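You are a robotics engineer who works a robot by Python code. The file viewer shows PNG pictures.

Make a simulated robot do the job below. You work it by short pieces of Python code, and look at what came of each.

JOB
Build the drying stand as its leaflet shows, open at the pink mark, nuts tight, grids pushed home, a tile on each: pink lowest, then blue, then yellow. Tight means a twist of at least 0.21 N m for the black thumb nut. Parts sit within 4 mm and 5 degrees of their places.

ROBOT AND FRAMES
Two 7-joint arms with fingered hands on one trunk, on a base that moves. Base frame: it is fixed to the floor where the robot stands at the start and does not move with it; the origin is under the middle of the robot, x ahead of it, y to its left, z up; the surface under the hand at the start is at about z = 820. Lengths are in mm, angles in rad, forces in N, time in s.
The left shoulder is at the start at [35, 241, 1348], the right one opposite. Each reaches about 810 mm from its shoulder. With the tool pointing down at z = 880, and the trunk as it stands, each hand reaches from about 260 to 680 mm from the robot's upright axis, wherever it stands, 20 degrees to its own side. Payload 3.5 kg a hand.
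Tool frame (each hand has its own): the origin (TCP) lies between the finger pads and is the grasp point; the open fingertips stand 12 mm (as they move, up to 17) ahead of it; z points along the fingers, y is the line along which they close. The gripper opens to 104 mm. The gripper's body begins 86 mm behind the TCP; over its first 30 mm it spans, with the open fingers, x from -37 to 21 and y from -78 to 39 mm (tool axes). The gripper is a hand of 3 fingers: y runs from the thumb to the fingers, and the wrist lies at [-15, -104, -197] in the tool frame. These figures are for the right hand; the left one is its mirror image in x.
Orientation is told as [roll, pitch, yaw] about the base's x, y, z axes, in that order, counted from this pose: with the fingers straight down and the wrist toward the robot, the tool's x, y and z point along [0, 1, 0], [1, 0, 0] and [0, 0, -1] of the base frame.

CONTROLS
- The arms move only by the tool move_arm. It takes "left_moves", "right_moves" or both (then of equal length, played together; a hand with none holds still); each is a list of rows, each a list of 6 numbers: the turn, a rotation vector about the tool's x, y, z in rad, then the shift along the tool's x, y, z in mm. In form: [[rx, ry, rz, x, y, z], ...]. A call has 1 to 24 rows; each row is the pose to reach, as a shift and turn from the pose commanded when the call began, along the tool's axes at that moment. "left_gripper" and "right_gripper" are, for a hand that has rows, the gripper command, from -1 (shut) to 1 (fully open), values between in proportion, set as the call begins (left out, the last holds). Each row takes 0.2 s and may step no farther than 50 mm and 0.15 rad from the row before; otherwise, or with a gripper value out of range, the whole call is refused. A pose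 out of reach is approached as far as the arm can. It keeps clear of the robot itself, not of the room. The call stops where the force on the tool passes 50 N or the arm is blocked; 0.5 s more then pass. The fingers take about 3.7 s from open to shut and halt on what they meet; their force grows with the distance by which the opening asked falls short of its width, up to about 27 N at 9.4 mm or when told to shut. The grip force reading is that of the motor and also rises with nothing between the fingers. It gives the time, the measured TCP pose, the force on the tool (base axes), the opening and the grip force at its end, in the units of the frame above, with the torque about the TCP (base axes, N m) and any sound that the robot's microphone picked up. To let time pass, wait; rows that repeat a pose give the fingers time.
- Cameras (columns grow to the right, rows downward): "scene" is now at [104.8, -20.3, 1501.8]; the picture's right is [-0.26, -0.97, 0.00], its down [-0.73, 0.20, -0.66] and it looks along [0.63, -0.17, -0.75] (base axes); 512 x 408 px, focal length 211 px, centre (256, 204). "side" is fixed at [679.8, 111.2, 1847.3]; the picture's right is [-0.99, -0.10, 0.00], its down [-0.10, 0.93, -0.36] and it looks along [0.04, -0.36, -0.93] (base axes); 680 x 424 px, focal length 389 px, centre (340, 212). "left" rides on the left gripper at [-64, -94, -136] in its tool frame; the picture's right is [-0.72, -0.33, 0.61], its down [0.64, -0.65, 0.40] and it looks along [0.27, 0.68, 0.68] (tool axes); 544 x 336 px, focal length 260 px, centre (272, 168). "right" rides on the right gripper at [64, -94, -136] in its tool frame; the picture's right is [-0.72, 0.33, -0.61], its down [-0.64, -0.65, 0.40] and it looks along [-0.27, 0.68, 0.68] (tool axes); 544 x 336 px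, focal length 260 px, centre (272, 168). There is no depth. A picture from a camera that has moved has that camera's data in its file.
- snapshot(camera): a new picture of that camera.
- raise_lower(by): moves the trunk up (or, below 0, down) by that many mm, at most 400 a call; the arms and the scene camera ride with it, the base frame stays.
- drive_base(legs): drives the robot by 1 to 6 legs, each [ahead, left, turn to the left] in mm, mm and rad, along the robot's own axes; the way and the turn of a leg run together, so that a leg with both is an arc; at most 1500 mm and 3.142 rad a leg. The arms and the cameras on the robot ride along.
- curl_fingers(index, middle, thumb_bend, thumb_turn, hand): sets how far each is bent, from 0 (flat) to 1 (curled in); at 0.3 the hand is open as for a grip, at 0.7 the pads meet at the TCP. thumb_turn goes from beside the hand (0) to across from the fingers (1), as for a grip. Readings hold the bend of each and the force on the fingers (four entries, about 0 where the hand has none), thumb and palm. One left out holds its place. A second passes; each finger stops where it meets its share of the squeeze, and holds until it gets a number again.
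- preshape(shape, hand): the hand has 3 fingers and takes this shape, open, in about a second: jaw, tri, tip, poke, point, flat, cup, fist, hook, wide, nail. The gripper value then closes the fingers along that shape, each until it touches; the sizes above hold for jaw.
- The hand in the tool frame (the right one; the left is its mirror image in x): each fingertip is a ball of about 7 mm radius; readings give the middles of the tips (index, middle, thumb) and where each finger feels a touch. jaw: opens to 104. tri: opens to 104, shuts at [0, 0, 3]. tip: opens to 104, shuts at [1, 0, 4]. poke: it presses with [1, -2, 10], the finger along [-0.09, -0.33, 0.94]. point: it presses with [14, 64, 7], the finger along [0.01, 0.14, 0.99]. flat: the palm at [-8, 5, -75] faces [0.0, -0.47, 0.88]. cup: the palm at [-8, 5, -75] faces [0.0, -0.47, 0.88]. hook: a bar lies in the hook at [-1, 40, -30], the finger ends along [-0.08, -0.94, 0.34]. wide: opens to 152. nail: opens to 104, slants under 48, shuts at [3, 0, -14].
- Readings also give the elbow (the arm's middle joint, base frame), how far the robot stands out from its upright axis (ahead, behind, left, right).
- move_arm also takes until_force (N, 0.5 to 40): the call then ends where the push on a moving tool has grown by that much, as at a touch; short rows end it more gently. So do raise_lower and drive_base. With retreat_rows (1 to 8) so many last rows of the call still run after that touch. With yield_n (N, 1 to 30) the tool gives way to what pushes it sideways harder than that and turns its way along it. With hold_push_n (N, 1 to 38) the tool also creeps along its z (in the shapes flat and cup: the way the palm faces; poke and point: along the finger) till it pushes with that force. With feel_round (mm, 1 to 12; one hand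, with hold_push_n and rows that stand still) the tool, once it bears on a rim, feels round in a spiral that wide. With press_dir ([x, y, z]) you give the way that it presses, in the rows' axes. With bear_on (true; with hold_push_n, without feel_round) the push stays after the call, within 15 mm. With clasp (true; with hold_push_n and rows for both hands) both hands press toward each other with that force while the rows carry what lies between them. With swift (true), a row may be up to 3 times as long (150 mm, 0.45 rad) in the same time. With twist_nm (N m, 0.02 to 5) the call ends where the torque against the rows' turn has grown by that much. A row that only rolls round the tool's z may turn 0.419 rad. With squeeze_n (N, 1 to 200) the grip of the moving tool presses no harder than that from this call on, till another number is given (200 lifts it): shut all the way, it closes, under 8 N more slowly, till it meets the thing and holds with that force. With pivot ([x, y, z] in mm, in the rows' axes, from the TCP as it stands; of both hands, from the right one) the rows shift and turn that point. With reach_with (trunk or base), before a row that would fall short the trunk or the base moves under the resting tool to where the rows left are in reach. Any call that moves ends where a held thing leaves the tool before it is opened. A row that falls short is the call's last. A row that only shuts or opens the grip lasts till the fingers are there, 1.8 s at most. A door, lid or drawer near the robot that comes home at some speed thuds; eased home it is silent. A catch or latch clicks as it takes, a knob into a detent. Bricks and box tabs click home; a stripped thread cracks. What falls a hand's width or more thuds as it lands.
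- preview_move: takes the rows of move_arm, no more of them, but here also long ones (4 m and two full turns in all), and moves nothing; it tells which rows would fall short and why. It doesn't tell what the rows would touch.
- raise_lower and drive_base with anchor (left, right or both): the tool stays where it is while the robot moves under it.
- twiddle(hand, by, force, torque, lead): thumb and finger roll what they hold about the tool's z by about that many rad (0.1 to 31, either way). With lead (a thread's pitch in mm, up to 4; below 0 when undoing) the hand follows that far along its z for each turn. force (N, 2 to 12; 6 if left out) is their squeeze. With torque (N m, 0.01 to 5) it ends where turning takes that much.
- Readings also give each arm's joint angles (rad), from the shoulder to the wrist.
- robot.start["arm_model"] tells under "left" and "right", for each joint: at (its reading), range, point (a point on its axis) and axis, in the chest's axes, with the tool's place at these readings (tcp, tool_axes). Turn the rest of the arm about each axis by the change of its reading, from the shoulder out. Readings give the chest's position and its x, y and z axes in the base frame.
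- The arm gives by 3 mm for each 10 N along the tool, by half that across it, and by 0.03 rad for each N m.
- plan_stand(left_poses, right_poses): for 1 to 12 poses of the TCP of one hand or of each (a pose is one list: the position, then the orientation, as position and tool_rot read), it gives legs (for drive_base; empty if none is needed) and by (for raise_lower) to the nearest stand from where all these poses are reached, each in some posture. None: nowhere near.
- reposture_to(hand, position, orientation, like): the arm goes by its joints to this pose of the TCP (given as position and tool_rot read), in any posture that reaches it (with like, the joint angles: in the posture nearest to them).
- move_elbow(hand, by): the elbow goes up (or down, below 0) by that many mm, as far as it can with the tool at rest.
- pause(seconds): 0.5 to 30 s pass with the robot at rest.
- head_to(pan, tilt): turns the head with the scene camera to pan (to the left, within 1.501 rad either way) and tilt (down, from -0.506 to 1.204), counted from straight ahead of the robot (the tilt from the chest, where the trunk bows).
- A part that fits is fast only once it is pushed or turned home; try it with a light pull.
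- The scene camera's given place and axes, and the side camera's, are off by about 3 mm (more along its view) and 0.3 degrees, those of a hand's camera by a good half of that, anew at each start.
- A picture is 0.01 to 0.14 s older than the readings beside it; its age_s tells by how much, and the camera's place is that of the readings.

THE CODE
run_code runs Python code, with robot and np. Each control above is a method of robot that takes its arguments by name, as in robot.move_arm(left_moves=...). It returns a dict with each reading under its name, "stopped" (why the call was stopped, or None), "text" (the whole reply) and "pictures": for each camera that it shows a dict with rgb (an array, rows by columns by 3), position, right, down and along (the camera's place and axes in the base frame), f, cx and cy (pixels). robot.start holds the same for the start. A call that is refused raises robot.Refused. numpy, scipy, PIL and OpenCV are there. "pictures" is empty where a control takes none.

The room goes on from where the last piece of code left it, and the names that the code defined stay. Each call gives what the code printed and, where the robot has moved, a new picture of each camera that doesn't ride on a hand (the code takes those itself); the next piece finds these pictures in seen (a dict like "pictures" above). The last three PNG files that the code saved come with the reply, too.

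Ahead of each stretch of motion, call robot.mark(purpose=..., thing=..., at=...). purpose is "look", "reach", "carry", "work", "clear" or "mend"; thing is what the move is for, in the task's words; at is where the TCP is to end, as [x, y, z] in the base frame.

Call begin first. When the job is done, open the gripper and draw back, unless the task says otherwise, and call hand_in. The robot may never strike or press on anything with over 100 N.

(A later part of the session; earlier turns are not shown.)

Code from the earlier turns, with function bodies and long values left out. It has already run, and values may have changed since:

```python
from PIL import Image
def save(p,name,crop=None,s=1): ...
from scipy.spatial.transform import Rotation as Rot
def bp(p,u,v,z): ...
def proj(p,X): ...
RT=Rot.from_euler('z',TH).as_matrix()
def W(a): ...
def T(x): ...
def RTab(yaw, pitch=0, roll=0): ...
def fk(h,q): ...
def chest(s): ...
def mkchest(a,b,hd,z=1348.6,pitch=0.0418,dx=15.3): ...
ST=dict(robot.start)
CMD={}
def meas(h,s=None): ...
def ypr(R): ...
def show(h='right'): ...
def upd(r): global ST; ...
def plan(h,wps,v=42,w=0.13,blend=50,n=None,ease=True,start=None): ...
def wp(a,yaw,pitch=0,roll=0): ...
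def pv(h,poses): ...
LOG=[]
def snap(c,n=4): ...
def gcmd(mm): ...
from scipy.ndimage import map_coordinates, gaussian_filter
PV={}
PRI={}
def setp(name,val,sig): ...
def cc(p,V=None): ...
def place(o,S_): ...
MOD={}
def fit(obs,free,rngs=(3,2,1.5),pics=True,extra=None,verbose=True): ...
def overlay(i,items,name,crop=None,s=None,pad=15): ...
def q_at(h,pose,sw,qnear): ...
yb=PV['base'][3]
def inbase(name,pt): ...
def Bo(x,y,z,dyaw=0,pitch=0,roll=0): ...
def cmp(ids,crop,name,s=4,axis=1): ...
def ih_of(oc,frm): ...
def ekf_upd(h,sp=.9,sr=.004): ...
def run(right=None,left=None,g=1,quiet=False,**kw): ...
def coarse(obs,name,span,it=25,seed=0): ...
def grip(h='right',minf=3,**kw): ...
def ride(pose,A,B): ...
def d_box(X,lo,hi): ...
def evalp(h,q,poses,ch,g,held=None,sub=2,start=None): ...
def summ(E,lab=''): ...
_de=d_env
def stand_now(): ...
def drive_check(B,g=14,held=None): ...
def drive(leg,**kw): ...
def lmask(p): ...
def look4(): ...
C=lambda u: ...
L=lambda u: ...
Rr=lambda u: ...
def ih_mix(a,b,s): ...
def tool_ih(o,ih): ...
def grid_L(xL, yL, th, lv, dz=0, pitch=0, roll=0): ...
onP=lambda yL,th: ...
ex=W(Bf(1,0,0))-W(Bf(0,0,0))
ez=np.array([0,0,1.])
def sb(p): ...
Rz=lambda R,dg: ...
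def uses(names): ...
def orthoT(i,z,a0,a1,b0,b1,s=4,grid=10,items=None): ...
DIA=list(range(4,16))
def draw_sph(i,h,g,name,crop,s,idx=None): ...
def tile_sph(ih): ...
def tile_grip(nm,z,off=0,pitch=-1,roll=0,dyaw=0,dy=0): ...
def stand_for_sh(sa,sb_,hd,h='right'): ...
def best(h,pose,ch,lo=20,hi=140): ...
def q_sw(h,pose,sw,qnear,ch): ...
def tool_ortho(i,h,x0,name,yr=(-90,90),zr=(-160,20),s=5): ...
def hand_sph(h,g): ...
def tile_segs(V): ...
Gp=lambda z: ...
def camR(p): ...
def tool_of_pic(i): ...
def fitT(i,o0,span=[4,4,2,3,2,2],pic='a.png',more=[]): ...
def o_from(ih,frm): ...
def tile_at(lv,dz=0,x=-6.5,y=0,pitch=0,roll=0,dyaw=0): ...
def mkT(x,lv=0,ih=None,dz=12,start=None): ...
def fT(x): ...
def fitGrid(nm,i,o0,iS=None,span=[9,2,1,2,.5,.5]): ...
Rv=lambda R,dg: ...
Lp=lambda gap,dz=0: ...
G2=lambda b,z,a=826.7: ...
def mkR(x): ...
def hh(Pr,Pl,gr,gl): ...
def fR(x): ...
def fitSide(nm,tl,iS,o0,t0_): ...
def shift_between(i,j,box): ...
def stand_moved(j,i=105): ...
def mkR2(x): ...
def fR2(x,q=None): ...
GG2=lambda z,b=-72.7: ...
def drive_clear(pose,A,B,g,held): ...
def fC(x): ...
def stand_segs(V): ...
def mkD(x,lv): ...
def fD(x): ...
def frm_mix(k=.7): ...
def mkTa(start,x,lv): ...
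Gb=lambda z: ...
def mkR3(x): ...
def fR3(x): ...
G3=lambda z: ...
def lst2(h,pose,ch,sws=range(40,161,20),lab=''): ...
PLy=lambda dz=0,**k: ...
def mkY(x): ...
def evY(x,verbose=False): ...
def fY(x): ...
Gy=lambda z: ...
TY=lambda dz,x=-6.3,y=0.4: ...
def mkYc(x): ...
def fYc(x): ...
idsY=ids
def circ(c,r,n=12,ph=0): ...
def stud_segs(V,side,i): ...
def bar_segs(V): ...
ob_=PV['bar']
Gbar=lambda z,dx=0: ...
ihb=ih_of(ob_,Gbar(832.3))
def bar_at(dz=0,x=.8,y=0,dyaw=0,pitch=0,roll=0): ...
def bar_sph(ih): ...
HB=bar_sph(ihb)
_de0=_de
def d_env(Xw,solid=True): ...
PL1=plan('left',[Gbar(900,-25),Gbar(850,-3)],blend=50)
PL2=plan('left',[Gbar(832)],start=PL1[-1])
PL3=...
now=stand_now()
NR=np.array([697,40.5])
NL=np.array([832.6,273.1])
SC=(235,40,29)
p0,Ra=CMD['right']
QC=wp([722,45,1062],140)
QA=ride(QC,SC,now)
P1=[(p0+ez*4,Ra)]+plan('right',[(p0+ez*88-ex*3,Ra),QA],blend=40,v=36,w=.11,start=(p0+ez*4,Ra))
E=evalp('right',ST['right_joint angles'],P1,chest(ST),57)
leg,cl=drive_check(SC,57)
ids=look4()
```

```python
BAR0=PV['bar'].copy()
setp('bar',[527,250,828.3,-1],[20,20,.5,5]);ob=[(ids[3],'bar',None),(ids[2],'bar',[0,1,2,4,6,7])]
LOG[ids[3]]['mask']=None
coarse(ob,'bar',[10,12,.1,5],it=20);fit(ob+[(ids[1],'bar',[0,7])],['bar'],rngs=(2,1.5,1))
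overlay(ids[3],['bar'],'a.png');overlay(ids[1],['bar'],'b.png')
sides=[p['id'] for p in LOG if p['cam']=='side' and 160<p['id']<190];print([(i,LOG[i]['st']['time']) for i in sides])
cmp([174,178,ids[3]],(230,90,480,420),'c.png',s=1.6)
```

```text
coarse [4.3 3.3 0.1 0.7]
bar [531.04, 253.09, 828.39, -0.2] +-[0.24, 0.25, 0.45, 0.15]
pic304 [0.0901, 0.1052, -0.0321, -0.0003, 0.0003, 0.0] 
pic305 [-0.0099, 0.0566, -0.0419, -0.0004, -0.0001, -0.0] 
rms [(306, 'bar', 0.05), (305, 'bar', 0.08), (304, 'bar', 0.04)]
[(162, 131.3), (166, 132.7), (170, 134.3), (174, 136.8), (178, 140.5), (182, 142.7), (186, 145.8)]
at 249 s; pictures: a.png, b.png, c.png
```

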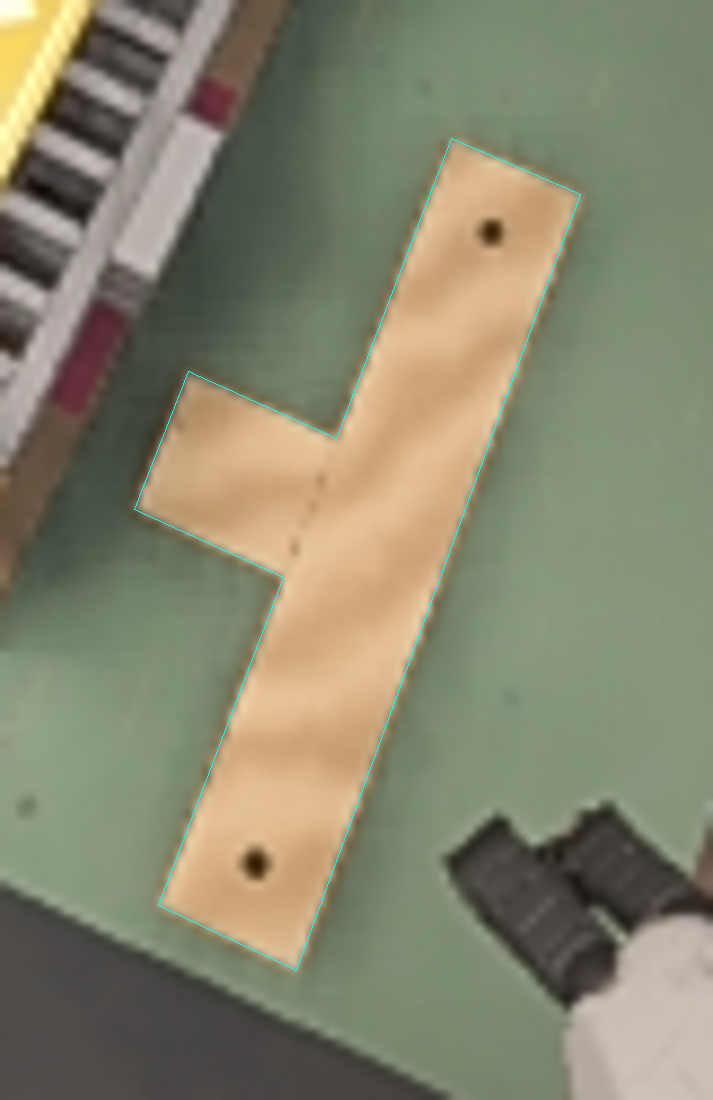

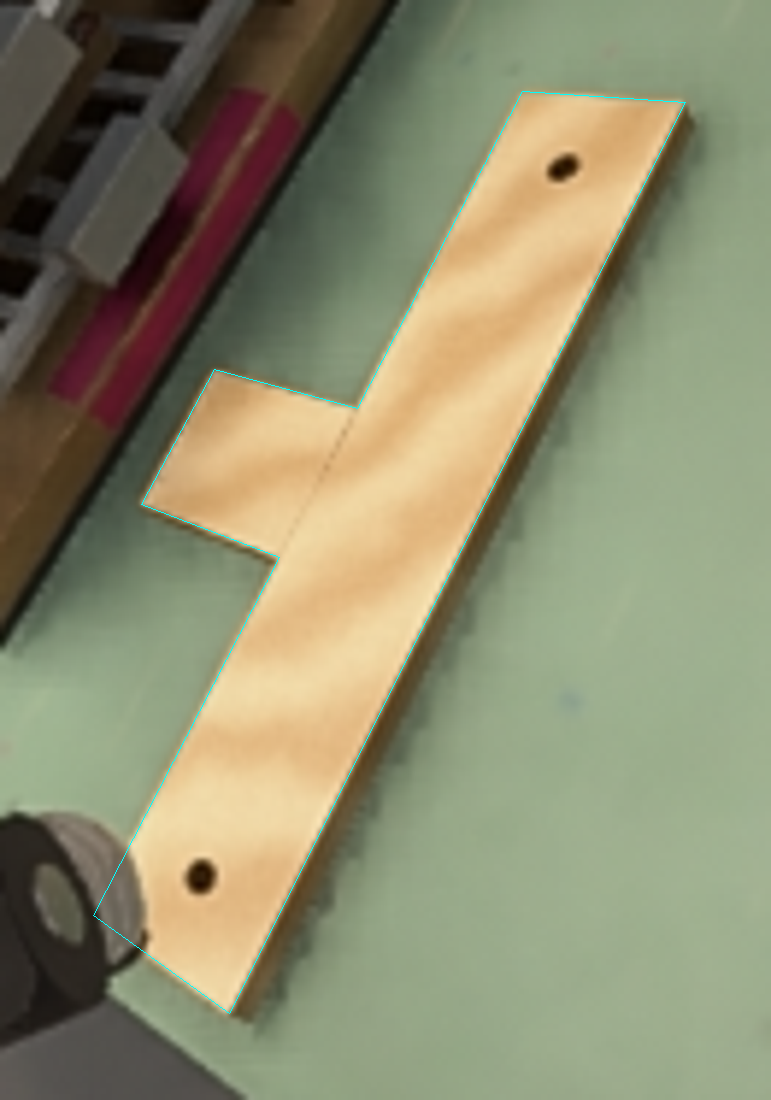

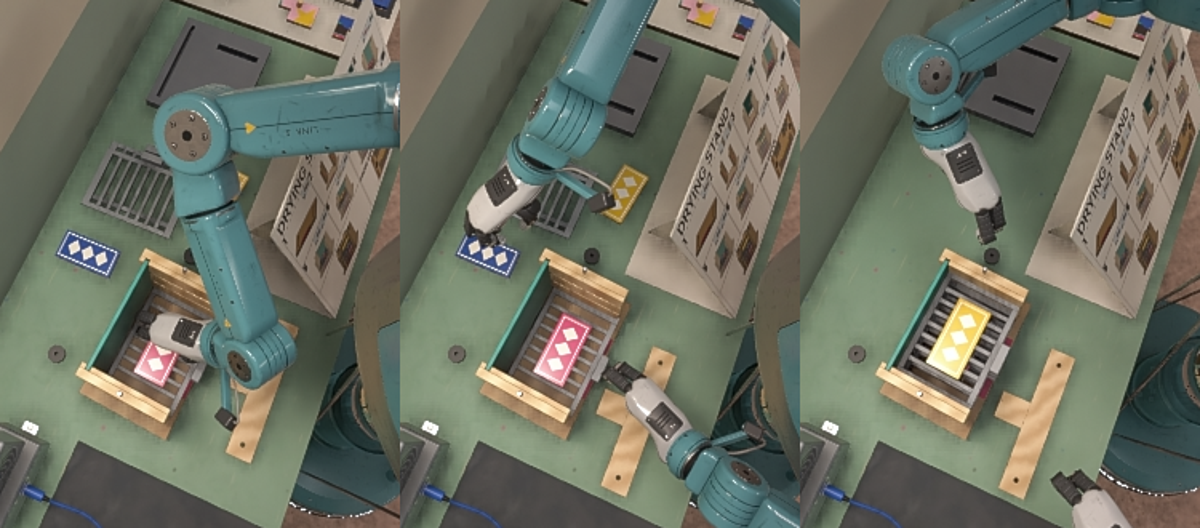

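```python
ob_=PV['bar'].copy()
def nut_segs(V,nm):
    r_,H_=V['nut_d'];c=W(V[nm][:3]);return np.array(circ(c,r_,10)+circ(c,3,4))
setp('nut_d',[14,14],[2,3]);setp('nR',[*NR,834],[4,4,3]);setp('nL',[*NL,834],[4,4,3])
for nm in ('nR','nL','nh'): MOD[nm]=(lambda nm:lambda V:nut_segs(V,nm))(nm)
def hole_px(i,X,rad):
    p=LOG[i];u=proj(cc(p),X);g_=gaussian_filter(p['rgb'].astype(float).sum(-1),.6);x0,y0=int(u[0]-rad),int(u[1]-rad);A=g_[y0:y0+2*rad+1,x0:x0+2*rad+1]
    wt=np.clip((np.median(A)+A.min())/2-A,0,None);yy,xx=np.mgrid[:A.shape[0],:A.shape[1]];return np.array([x0+(wt*xx).sum()/wt.sum()+.5,y0+(wt*yy).sum()/wt.sum()+.5])
def tri2(obs):
    A=np.zeros((3,3));b=np.zeros(3)
    for i,u in obs:
        q=cc(LOG[i]);v=q['along']+q['right']*(u[0]-q['cx'])/q['f']+q['down']*(u[1]-q['cy'])/q['f'];v/=np.linalg.norm(v);Mx=np.eye(3)-np.outer(v,v);A+=Mx;b+=Mx@q['position']
    X=np.linalg.solve(A,b);print([np.round(proj(cc(LOG[i]),X)-u,1).tolist() for i,u in obs]);return T(X)
PV['nR']=tri2([(i,hole_px(i,W(PV['nR']),rad)) for i,rad in ((ids[0],5),(ids[3],3),(191,4))]);PV['nL']=tri2([(i,hole_px(i,W(PV['nL']),rad)) for i,rad in ((ids[0],3),(ids[3],3),(142,6))]);print(PV['nR'],PV['nL'])
robot.mark(purpose='reach',thing='black thumb nut',at=W([*PV['nR'][:2],834]).tolist())
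r=upd(robot.preshape(shape='tip',hand='right'));show();print(r['right_fingertips'],r['right_bend'])
GN=lambda nm,z,yaw,dx=0,dy=0:(W([*PV[nm][:2],z])-RTab(yaw)@[1.5+dx,dy,0],RTab(yaw,-.5))
PR1=plan('right',[wp([720,20,960],150),GN('nR',868,150)],blend=50)
PL1=plan('left',[Gbar(905,-25),Gbar(850,-6)],blend=50,v=36)
n_=max(len(PR1),len(PL1),10)
PR1=plan('right',[wp([720,20,960],150),GN('nR',868,150)],blend=50,n=n_);PL1=plan('left',[Gbar(905,-25),Gbar(850,-6)],blend=50,n=n_)
for sw in (72,85,95,105):
    s=q_at('right',CMD['right'],sw,ST['right_joint angles']);E=evalp('right',s[0],PR1+[GN('nR',834,150)],chest(ST),70);summ(E,'%d by %d'%(sw,s[2][2]-ST['right_elbow'][2]))
E=evalp('left',ST['left_joint angles'],PL1+[Gbar(836,-3.5),Gbar(832.5,-9)],chest(ST),97);summ(E);print(np.round(E['env']));pv('left',PL1)
```

```text
[[0.8, 0.5], [0.2, -0.2], [-0.6, 0.0]]
[[0.3, 0.2], [0.4, 0.2], [0.5, 0.6]]
[696.535  40.582 836.597] [831.881 273.267 834.092]
right t=250.1 tab [ 723.2   45.7 1059.7] ypr [140.1   0.1  -0.1] F [ 0.8  0.5 -0.1] M [-0.06 -0.01 -0.02] gap 98.7 grip 0.1 ff [0.0, 0.0, 0.1, 0.0, 0.1, 0.0]
   q [1.079, 0.836, -1.058, 1.497, 1.848, -1.513, -1.379] swivel 72 d 464 clear 101 chest z 1348.8 stopped None
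[[-0.2, 59.2, 2.2], [-9.2, -3.9, -41.7], [-0.4, -59.5, 2.2]] [0.3, 0.9, 0.33, 0.97]
72 by -4 n=11 sw 70..72 dmax 546 leaf 4 env 0 margin 0.47 q6max -1.35 sing2 0.75 maxdq 0.17 [ 0.81  0.52 -1.14  0.91  1.69 -1.35 -1.98]
85 by 39 n=11 sw 85..89 dmax 546 leaf 32 env 0 margin 0.64 q6max -1.22 sing2 0.69 maxdq 0.17 [ 0.95  0.55 -1.48  0.91  1.96 -1.22 -2.01]
95 by 69 n=11 sw 95..100 dmax 546 leaf 51 env 0 margin 0.71 q6max -1.13 sing2 0.69 maxdq 0.17 [ 1.04  0.55 -1.7   0.91  2.15 -1.14 -2.06]
105 by 99 n=11 sw 105..111 dmax 546 leaf 67 env 0 margin 0.52 q6max -1.06 sing2 0.71 maxdq 0.17 [ 1.13  0.53 -1.92  0.91  2.34 -1.07 -2.11]
 n=12 sw 45..10 dmax 432 leaf 183 env 0 margin 0.26 q6max -0.96 sing2 0.89 maxdq 0.15 [ 0.05  0.12 -0.62  1.68  0.02 -0.96  0.14]
[105. 102.  95.  89.  82.  76.  70.  65.  59.  53.  48.  42.  35.  27.  22.  16.  13.  10.   9.   8.   5.  -0.   1.   3.]
10 rows: every row is in reach
at 250 s; pictures: scene, side
```

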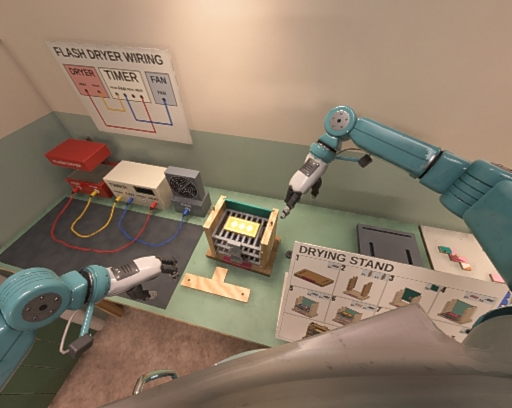

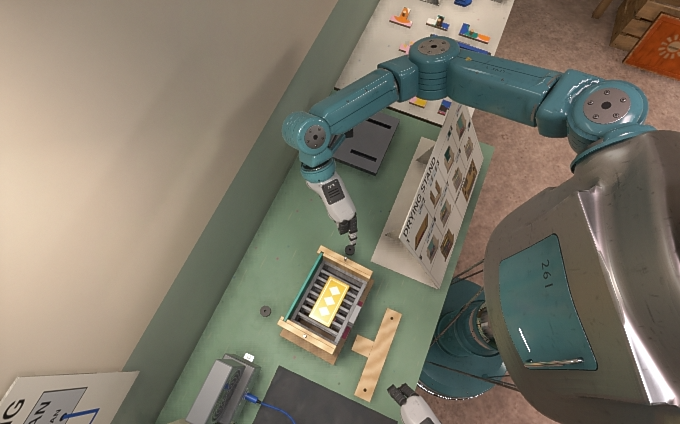

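```python
_hs=hand_sph;SHAPE={'right':'tip','left':'jaw'}
def hand_sph(h,g):
    A=_hs('right',g)
    if SHAPE[h]=='tip':
        A[0,0]=0;A[3,0]=4;A[5,0]=8;A[1]=(-9,-4,-42,7);A[4]=(-12,10,-28,9);A[6]=(-17,30,-26,10)
    if h=='left': A[:,0]*=-1
    return A
PV['nR'][2]=PV['nL'][2]=835
GN=lambda nm,z,yaw,dx=0,dy=0:(W([*PV[nm][:2],z])-RTab(yaw)@[.3+dx,dy,0],RTab(yaw,-.5))
r=upd(robot.move_elbow(hand='right',by=75));show();ekf_upd('right')
PR1=plan('right',[wp([725,18,1000],150),GN('nR',868,155)],blend=50,n=11);PL1=plan('left',[Gbar(905,-25),Gbar(850,-6)],blend=50,n=11)
E=evalp('right',ST['right_joint angles'],PR1,chest(ST),85);summ(E);print(np.round(E['env']));E2=evalp('right',ST['right_joint angles'],PR1+[GN('nR',834,155)],chest(ST),44);summ(E2)
assert E['env'].min()>10 and E2['cl'].min()>35
robot.mark(purpose='reach',thing='top bar',at=Gbar(832)[0].tolist())
r=run(right=PR1,left=PL1,right_gripper=gcmd(42),left_gripper=gcmd(97))
ids=look4();print(r['left_fingertips'],r['right_fingertips'],T(meas('left')[0]-CMD['left'][0]))
def tipsegs(i,h=None,r=7):
    p=LOG[i];h=h or p['cam'];pp,R=tool_of_pic(i) if p['cam']==h else meas(h,p['st']);q=cc(p);o=[]
    for t_ in p['st'][h+'_fingertips']:
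        c=pp+R@t_;d_=c-q['position'];d_/=np.linalg.norm(d_);u=np.cross(d_,[0,0,1]);u/=np.linalg.norm(u);v=np.cross(d_,u);a=np.linspace(0,2*np.pi,17)
        X=c+r*(np.cos(a)[:,None]*u+np.sin(a)[:,None]*v);o+=[X[j:j+2] for j in range(16)]
    return np.array(o)
setp('bh',list(ob_)+[0,0],[5,5,.5,2,.3,.3])
overlay(ids[1],['bh',tipsegs(ids[1]),('base',[0])],'a.png',crop=(130,40,480,336));overlay(ids[0],['nR',tipsegs(ids[0])],'b.png',pad=40)
tool_ortho(ids[2],'left',12,'c.png',yr=(-70,110),zr=(-110,50))
```

```text
right t=251.5 tab [ 723.    45.5 1060.2] ypr [140.1   0.2  -0. ] F [-0.1  0.4  0.7] M [-0.03  0.    0.05] gap 98.6 grip 0.1 ff [0.0, 0.1, 0.1, 0.0, 0.1, 0.0]
   q [1.478, 0.89, -1.672, 1.496, 2.159, -1.253, -1.501] swivel 95 d 465 clear 172 chest z 1350.2 stopped None
 n=11 sw 95..101 dmax 532 leaf 74 env 23 margin 0.70 q6max -1.19 sing2 0.69 maxdq 0.08 [ 1.12  0.6  -1.73  1.03  2.12 -1.19 -2.03]
[36. 35. 36. 40. 44. 47. 46. 44. 42. 40. 38. 35. 33. 32. 31. 29. 28. 27. 25. 24. 24. 23.]
 n=12 sw 95..101 dmax 551 leaf 50 env 16 margin 0.70 q6max -1.19 sing2 0.69 maxdq 0.18 [ 1.05  0.51 -1.72  0.85  2.14 -1.19 -2.13]
  off by [-0.072 -0.408  2.633]
right t=254.1 tab [696.6  40.4 870.6] ypr [154.9  -0.4  -0. ] F [ 0.8 -0.6 -0.4] M [-0.03 -0.03 -0.03] gap 41.2 grip 0.1 ff [0.0, 0.0, 0.0, 0.0, 0.0, 0.1]
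   q [1.133, 0.611, -1.745, 1.054, 2.135, -1.18, -2.021] swivel 102 d 530 clear 78 chest z 1349.7 stopped None
left t=254.1 tab [546.4 250.3 850.6] ypr [-0.3 -0.4 -0.1] F [0.4 0.2 0.8] M [ 0.02 -0.    0.01] gap 93.7 grip 0.1 ff [0.0, 0.1, 0.1, 0.0, 0.0, 0.1]
   q [0.138, 0.222, -0.749, 1.731, 0.049, -1.019, 0.302] swivel 21 d 420 clear 187 chest z 1349.7 stopped None
[[-5.3, 55.1, 4.0], [11.0, 55.4, 4.2], [0.5, -56.6, 2.7]] [[-0.2, 28.0, 4.7], [-8.8, -4.7, -46.7], [-0.4, -28.8, 3.1]] [-0.556 -0.552  0.286]
view dir in tool [181. 209. 652.]
at 254 s; pictures: scene, side, a.png, b.png, c.png
```

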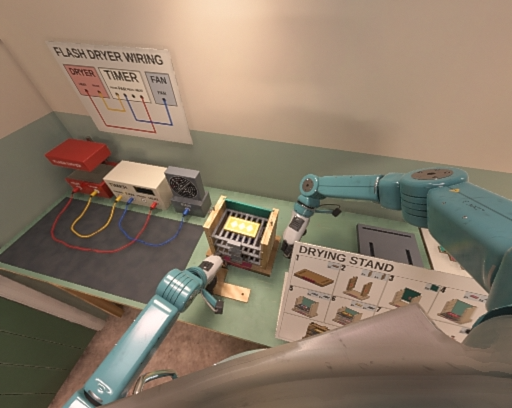

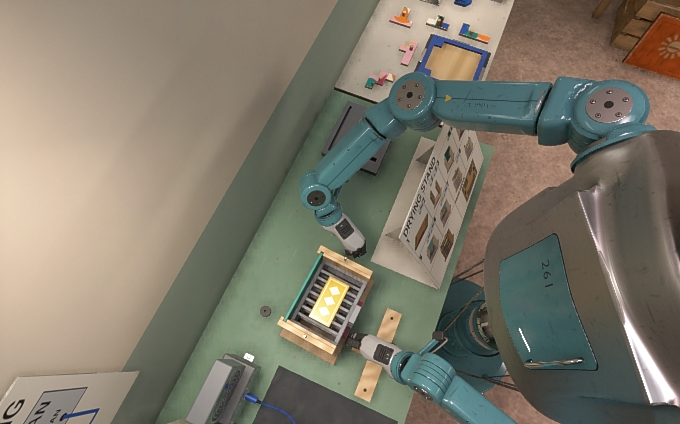

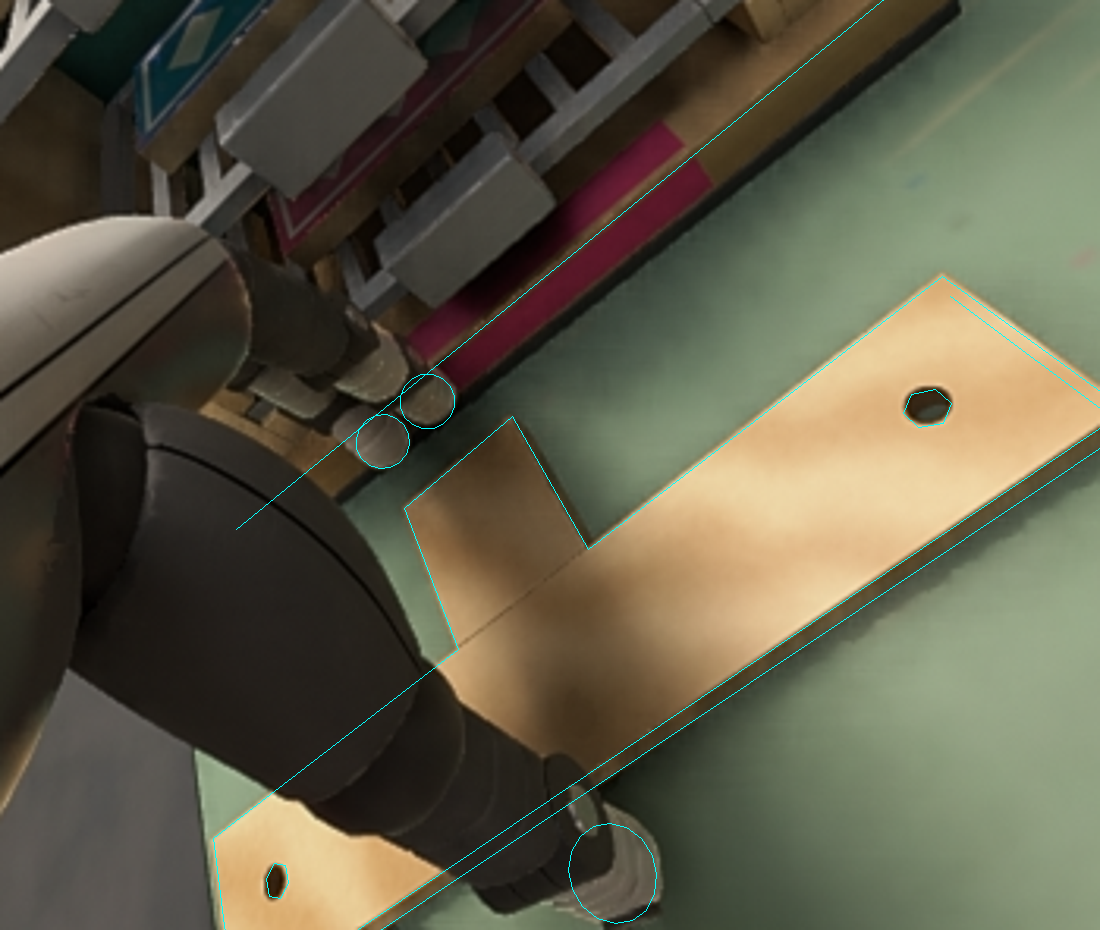

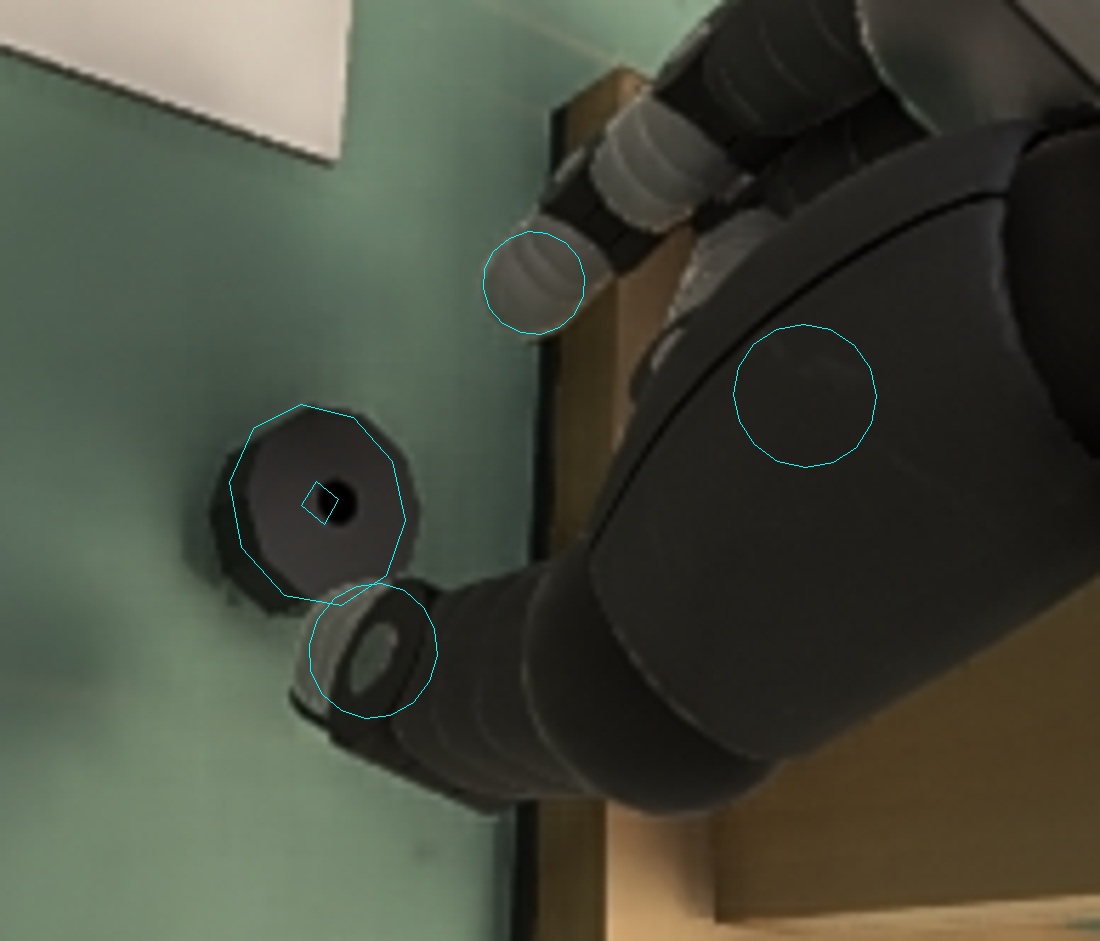

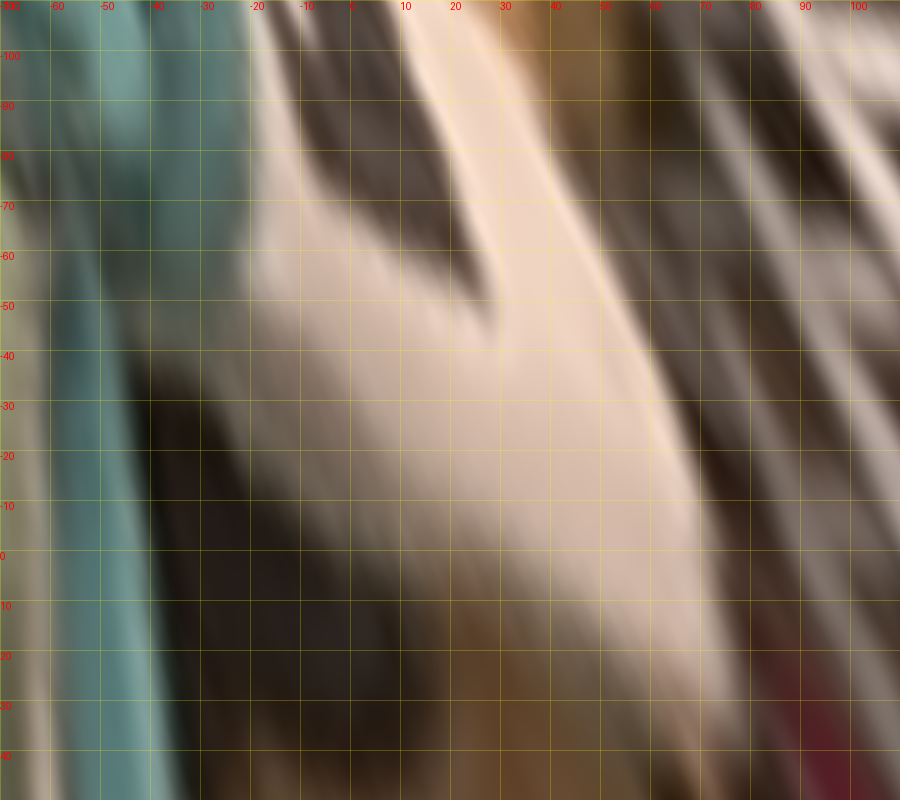

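```python
import inspect
ids=look4();print(ids)
overlay(ids[1],['bh'],'a.png',crop=(0,0,544,336))
Image.fromarray(LOG[ids[2]]['rgb']).resize((1024,816),Image.BICUBIC).save('b.png')
Image.fromarray(LOG[ids[3]]['rgb']).crop((180,0,480,240)).resize((1200,960),Image.BICUBIC).save('c.png')
show('left');show('right')
```

```text
(311, 312, 313, 314)
left t=254.1 tab [546.4 250.3 850.6] ypr [-0.3 -0.4 -0.1] F [0.4 0.2 0.8] M [ 0.02 -0.    0.01] gap 93.7 grip 0.1 ff [0.0, 0.1, 0.1, 0.0, 0.0, 0.1]
   q [0.138, 0.222, -0.749, 1.731, 0.049, -1.019, 0.302] swivel 21 d 420 clear 187 chest z 1349.7 stopped None
right t=254.1 tab [696.6  40.4 870.6] ypr [154.9  -0.4  -0. ] F [ 0.8 -0.6 -0.4] M [-0.03 -0.03 -0.03] gap 41.2 grip 0.1 ff [0.0, 0.0, 0.0, 0.0, 0.0, 0.1]
   q [1.133, 0.611, -1.745, 1.054, 2.135, -1.18, -2.021] swivel 102 d 530 clear 78 chest z 1349.7 stopped None
at 254 s; pictures: a.png, b.png, c.png
```

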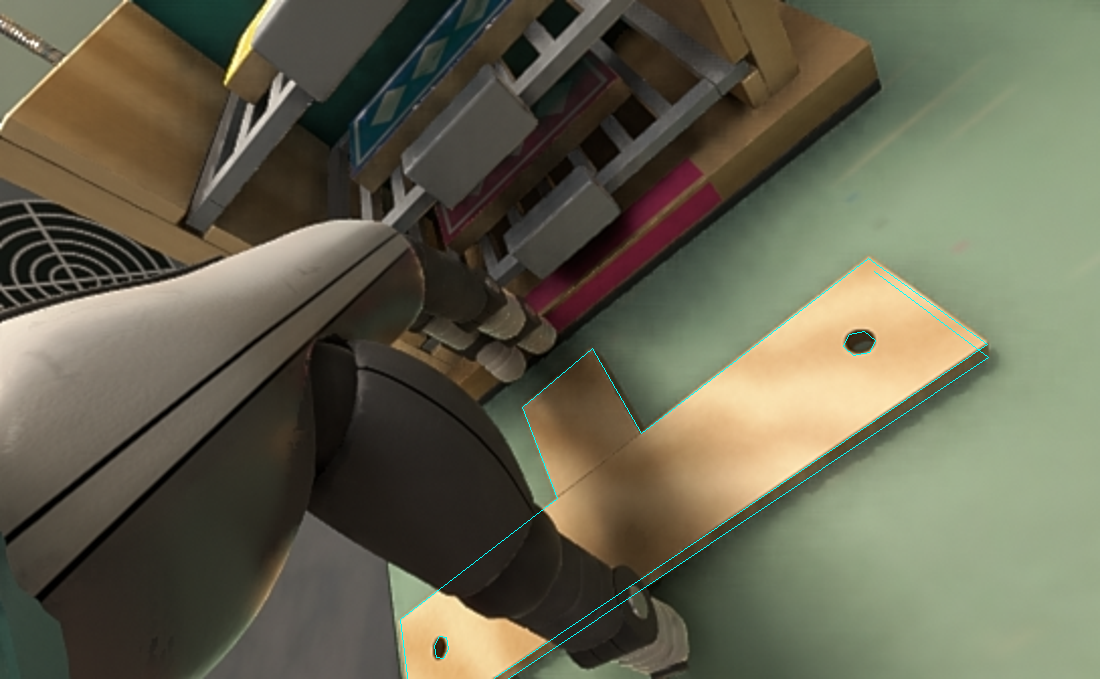

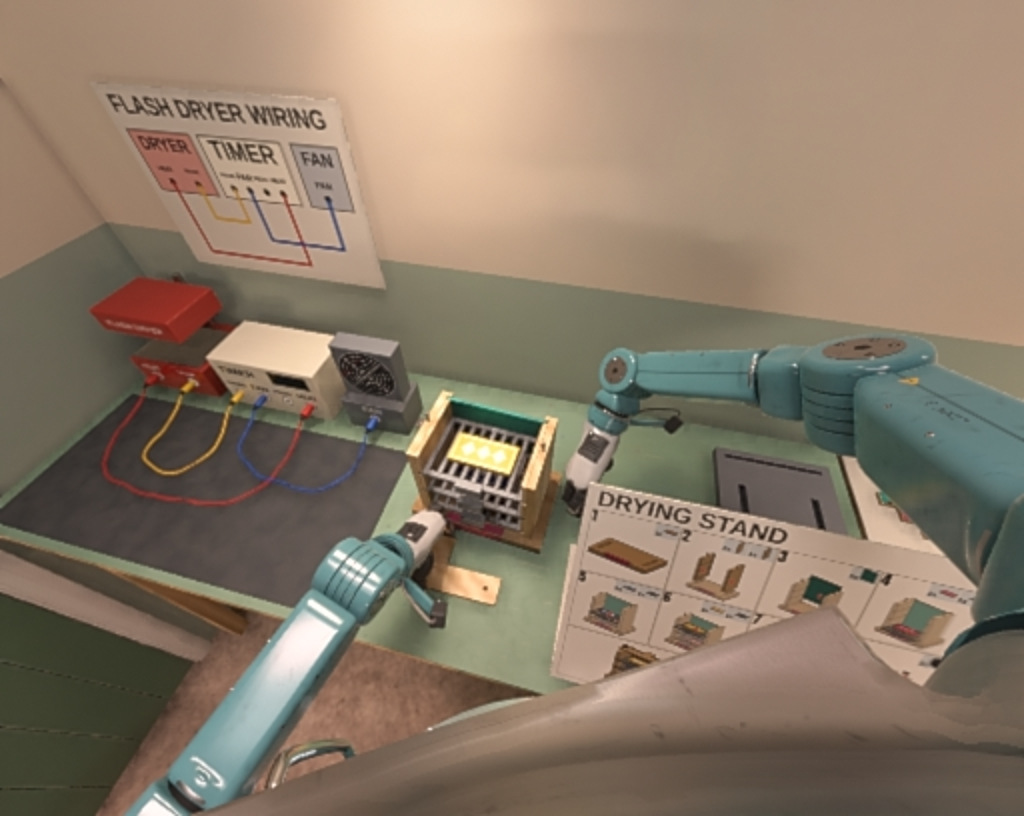

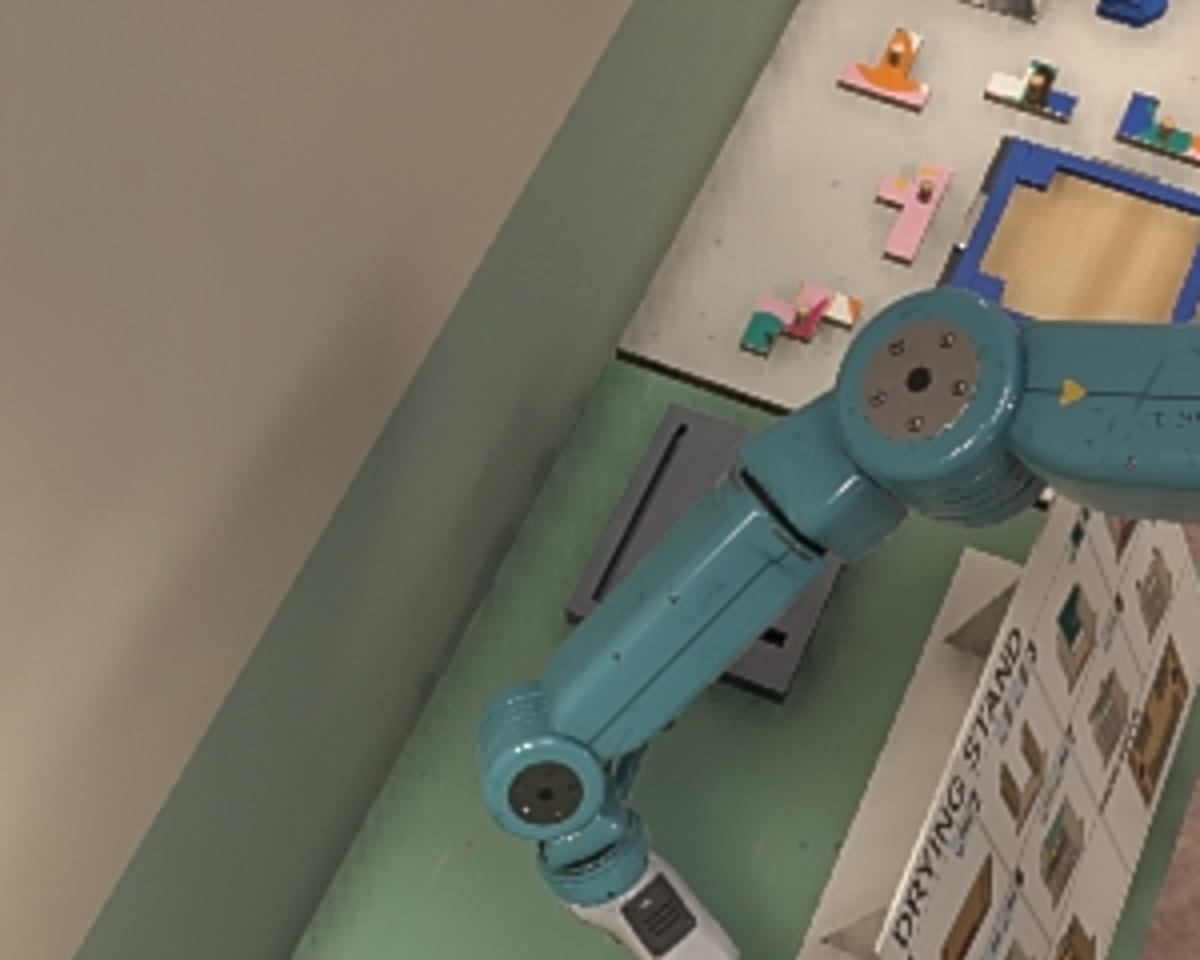

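```python
ch=chest(ST);qL=np.array(ST['left_joint angles']);qR=np.array(ST['right_joint angles'])
P=[Gbar(845,-4),Gbar(839,-3.5),Gbar(835.5,-3.5),Gbar(833.3,-3.5)]
E=evalp('left',qL,P,ch,96);summ(E);print(E['env'])
P2=plan('left',[Gbar(860,-8),Gbar(1060,-12),tool_ih(bar_at(50),ihb),tool_ih(bar_at(26),ihb)],start=Gbar(836,-3))
E2=evalp('left',E['q'][-1],P2,ch,85,HB,start=Gbar(836,-3));summ(E2);print(np.round(E2['env']))
pv('left',P2)
print(hand_sph('left',96)[:12])
print(T(CMD['left'][0]),T(meas('left')[0]))
```

```text
n=4 sw 20..20 dmax 435 leaf 182 env -1 margin 0.61 q6max -0.96 sing2 1.36 maxdq 0.03 [ 0.15  0.21 -0.75  1.65  0.04 -0.96  0.3 ]
[ 6.709  5.195  4.754  2.101  0.761 -0.41  -1.021 -1.502]
 n=11 sw 20..19 dmax 475 leaf 169 env 7 margin 0.21 q6max -1.04 sing2 1.33 maxdq 0.21 [ 0.72 -0.18 -0.72  1.43  0.19 -1.41  0.24]
[10. 11. 12. 13. 13. 13. 14. 21. 27. 36. 41. 51. 50. 53. 47. 46. 39. 28. 20. 19. 13.  8.]
11 rows: every row is in reach
[[  -6.      55.       4.       7.   ]
 [  11.      55.       4.       7.   ]
 [  -0.     -55.       3.       7.   ]
 [ -10.      57.663  -15.       8.   ]
 [  14.      62.163  -10.       8.   ]
 [ -12.      52.326  -36.       9.   ]
 [  17.      63.326  -29.       9.   ]
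 [ -12.      36.     -60.      11.   ]
 [  17.      40.     -58.      11.   ]
 [   5.      15.     -85.      27.   ]
 [   8.     -15.    -105.      29.   ]
 [  10.     -45.    -125.      31.   ]]
[546.995 250.844 850.294] [546.439 250.292 850.58 ]
at 254 s; pictures: scene, side
```

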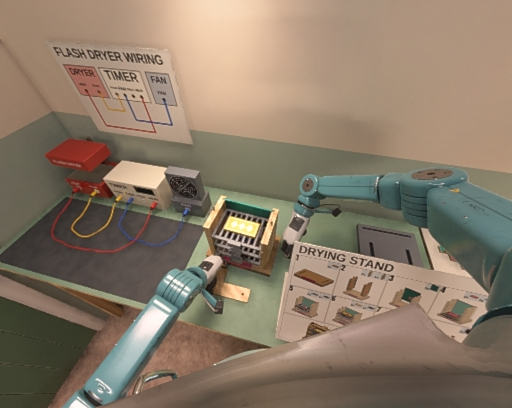

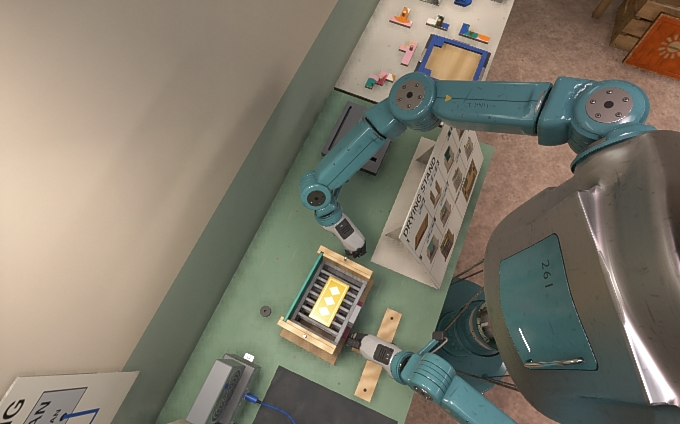

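```python
robot.mark(purpose='reach',thing='top bar',at=[round(float(x)) for x in Gbar(832.5,-7)[0]])
r=run(left=[Gbar(845,-4),Gbar(840,-3.8),Gbar(836.5,-4.2),Gbar(834,-5.5),Gbar(832.3,-7)],until_force=3)
print(r['left_fingertips'],r.get('left_touch'))
i=snap('left')['id'];lmask(LOG[i]);overlay(i,['bh'],'a.png',crop=(150,90,520,336))
```

```text
left t=255.6 tab [546.6 251.8 832.1] ypr [-0.3 -0.5 -0.1] F [ 0.5 -0.8  0.6] M [0.04 0.   0.  ] gap 93.7 grip 0.0 ff [0.0, 0.5, 0.0, 0.0, 0.0, 0.1]
   q [0.134, 0.215, -0.75, 1.662, 0.042, -0.949, 0.3] swivel 21 d 434 clear 184 chest z 1349.7 stopped None
[[-6.6, 56.1, 4.3], [11.0, 55.4, 4.2], [0.5, -56.6, 2.7]] [None, [11.7, 71.4, -9.4], None]
at 256 s; pictures: scene, side, a.png
```

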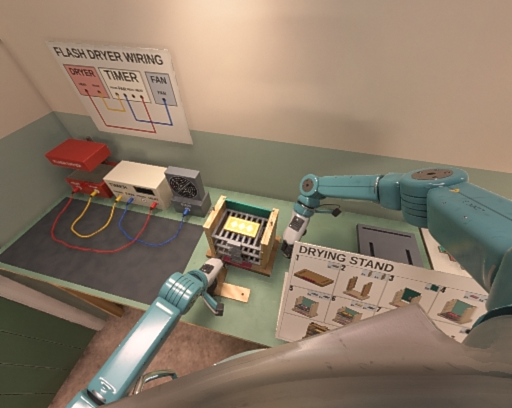

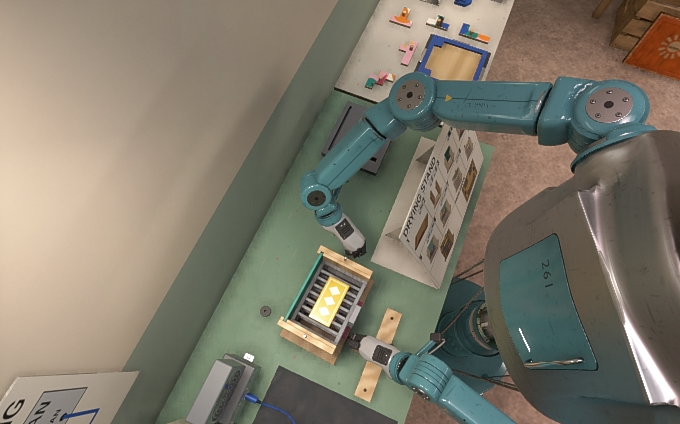

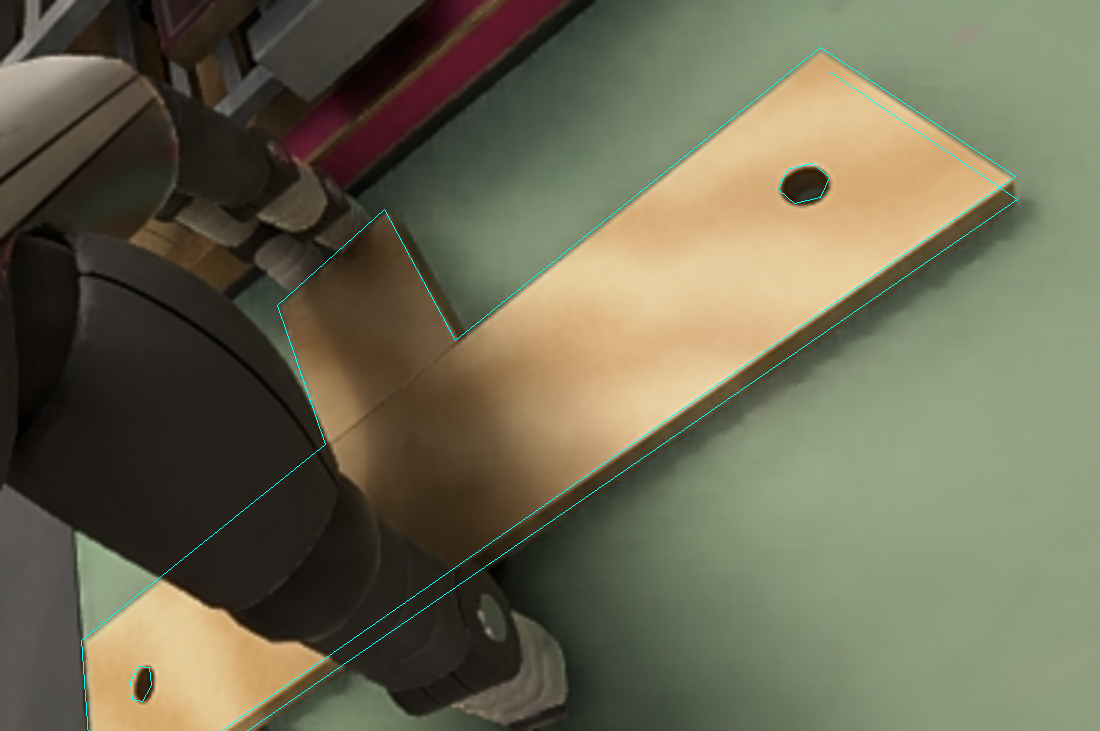

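```python
r=grip('left',minf=4,squeeze_n=9)
i=snap('left')['id'];lmask(LOG[i]);overlay(i,['bh'],'a.png',crop=(150,90,520,336))
```

```text
left t=257.1 tab [546.  251.7 831.9] ypr [-0.3 -0.3 -0.1] F [-0.1 -0.1  1.1] M [-0.    0.01  0.03] gap 89.3 grip 9.1 ff [1.4, 4.1, 0.0, 0.0, 5.6, 0.0]
   q [0.134, 0.215, -0.75, 1.662, 0.044, -0.953, 0.298] swivel 21 d 434 clear 184 chest z 1349.7 stopped None
   tips [[-6.5, 47.3, 4.8], [11.4, 47.2, 3.9], [-0.5, -49.1, 4.2]] touch [[-5.7, 42.7, 5.3], [10.8, 41.6, 4.4], [0.3, -43.0, 4.2]]
at 257 s; pictures: scene, side, a.png
```

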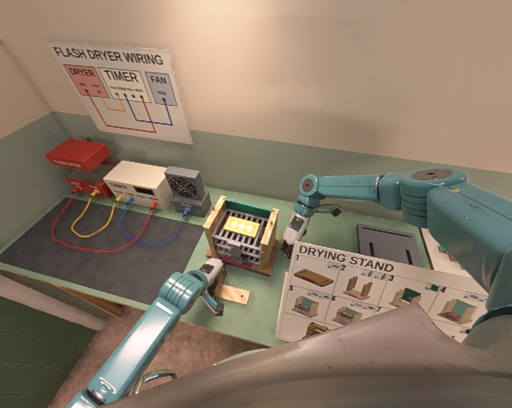

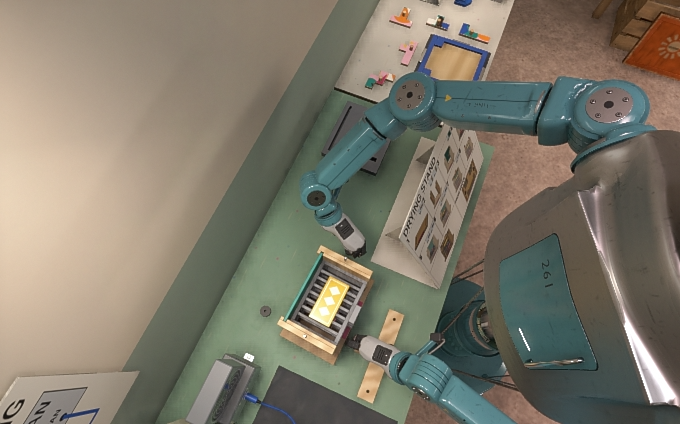

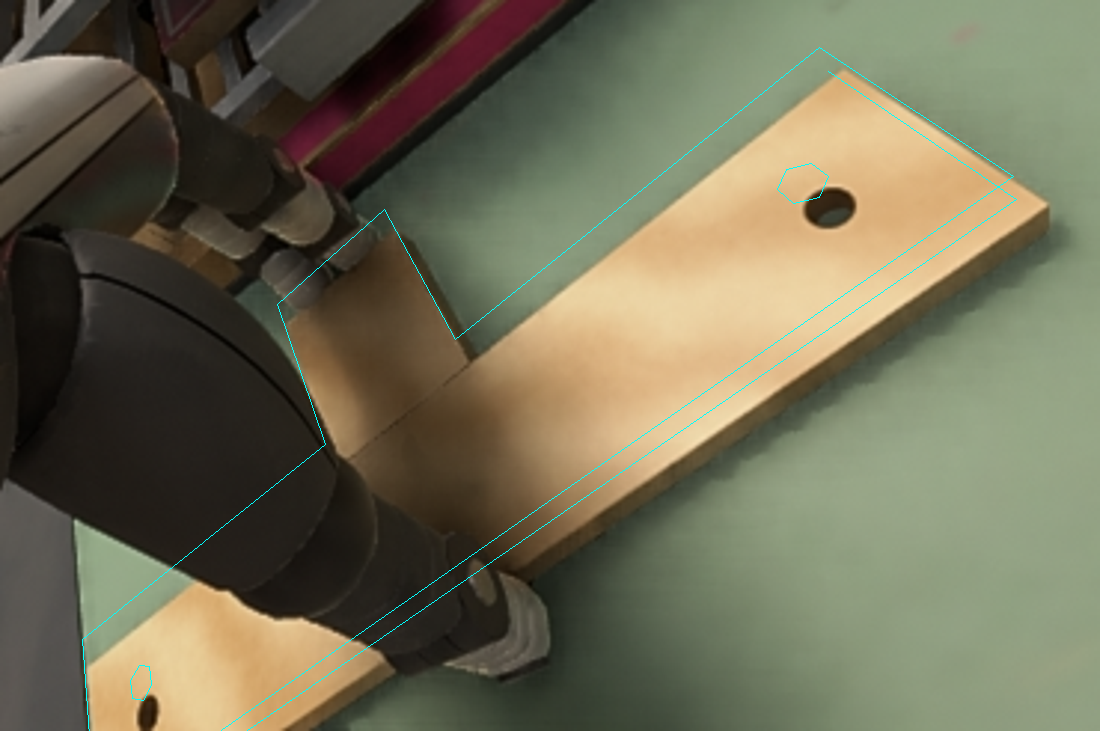

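```python
robot.mark(purpose='carry',thing='top bar',at=[round(float(x)) for x in tool_ih(bar_at(0),ihb)[0]])
r=run(left=[Gbar(836,-7),Gbar(844,-7.5),Gbar(856,-8),Gbar(866,-8.5)])
print(r['left_fingertips'],r.get('left_touch'))
i=snap('left')['id'];lmask(LOG[i])
frm=tool_of_pic(i);o=o_from(ihb,frm);print(o,PV['bh'],PRI['bh'])
setp('bh',o,[3,3,3,2,2,2]);overlay(i,['bh'],'a.png',crop=(150,90,520,336));iB=i
```

```text
left t=258.2 tab [544.  250.9 865.5] ypr [-0.3 -0.4 -0.1] F [-0.2  0.  -0.6] M [-0.02 -0.01 -0.03] gap 89.8 grip 9.2 ff [1.4, 4.1, 0.1, 0.0, 5.5, 0.0]
   q [0.133, 0.23, -0.74, 1.792, 0.056, -1.07, 0.297] swivel 20 d 408 clear 192 chest z 1349.7 stopped None
[[-6.5, 47.3, 4.8], [11.4, 47.2, 3.9], [-0.5, -49.1, 4.2]] [[-5.6, 42.4, 4.3], [11.7, 42.5, 4.0], [0.1, -43.1, 3.8]]
[520.886 253.716 861.521  -0.193  -0.09   -0.152] [531.043 253.092 828.394  -0.197   0.      0.   ] (array([531.043, 253.092, 828.394,  -0.197,   0.   ,   0.   ]), array([5. , 5. , 0.5, 2. , 0.3, 0.3]))
at 258 s; pictures: scene, side, a.png
```

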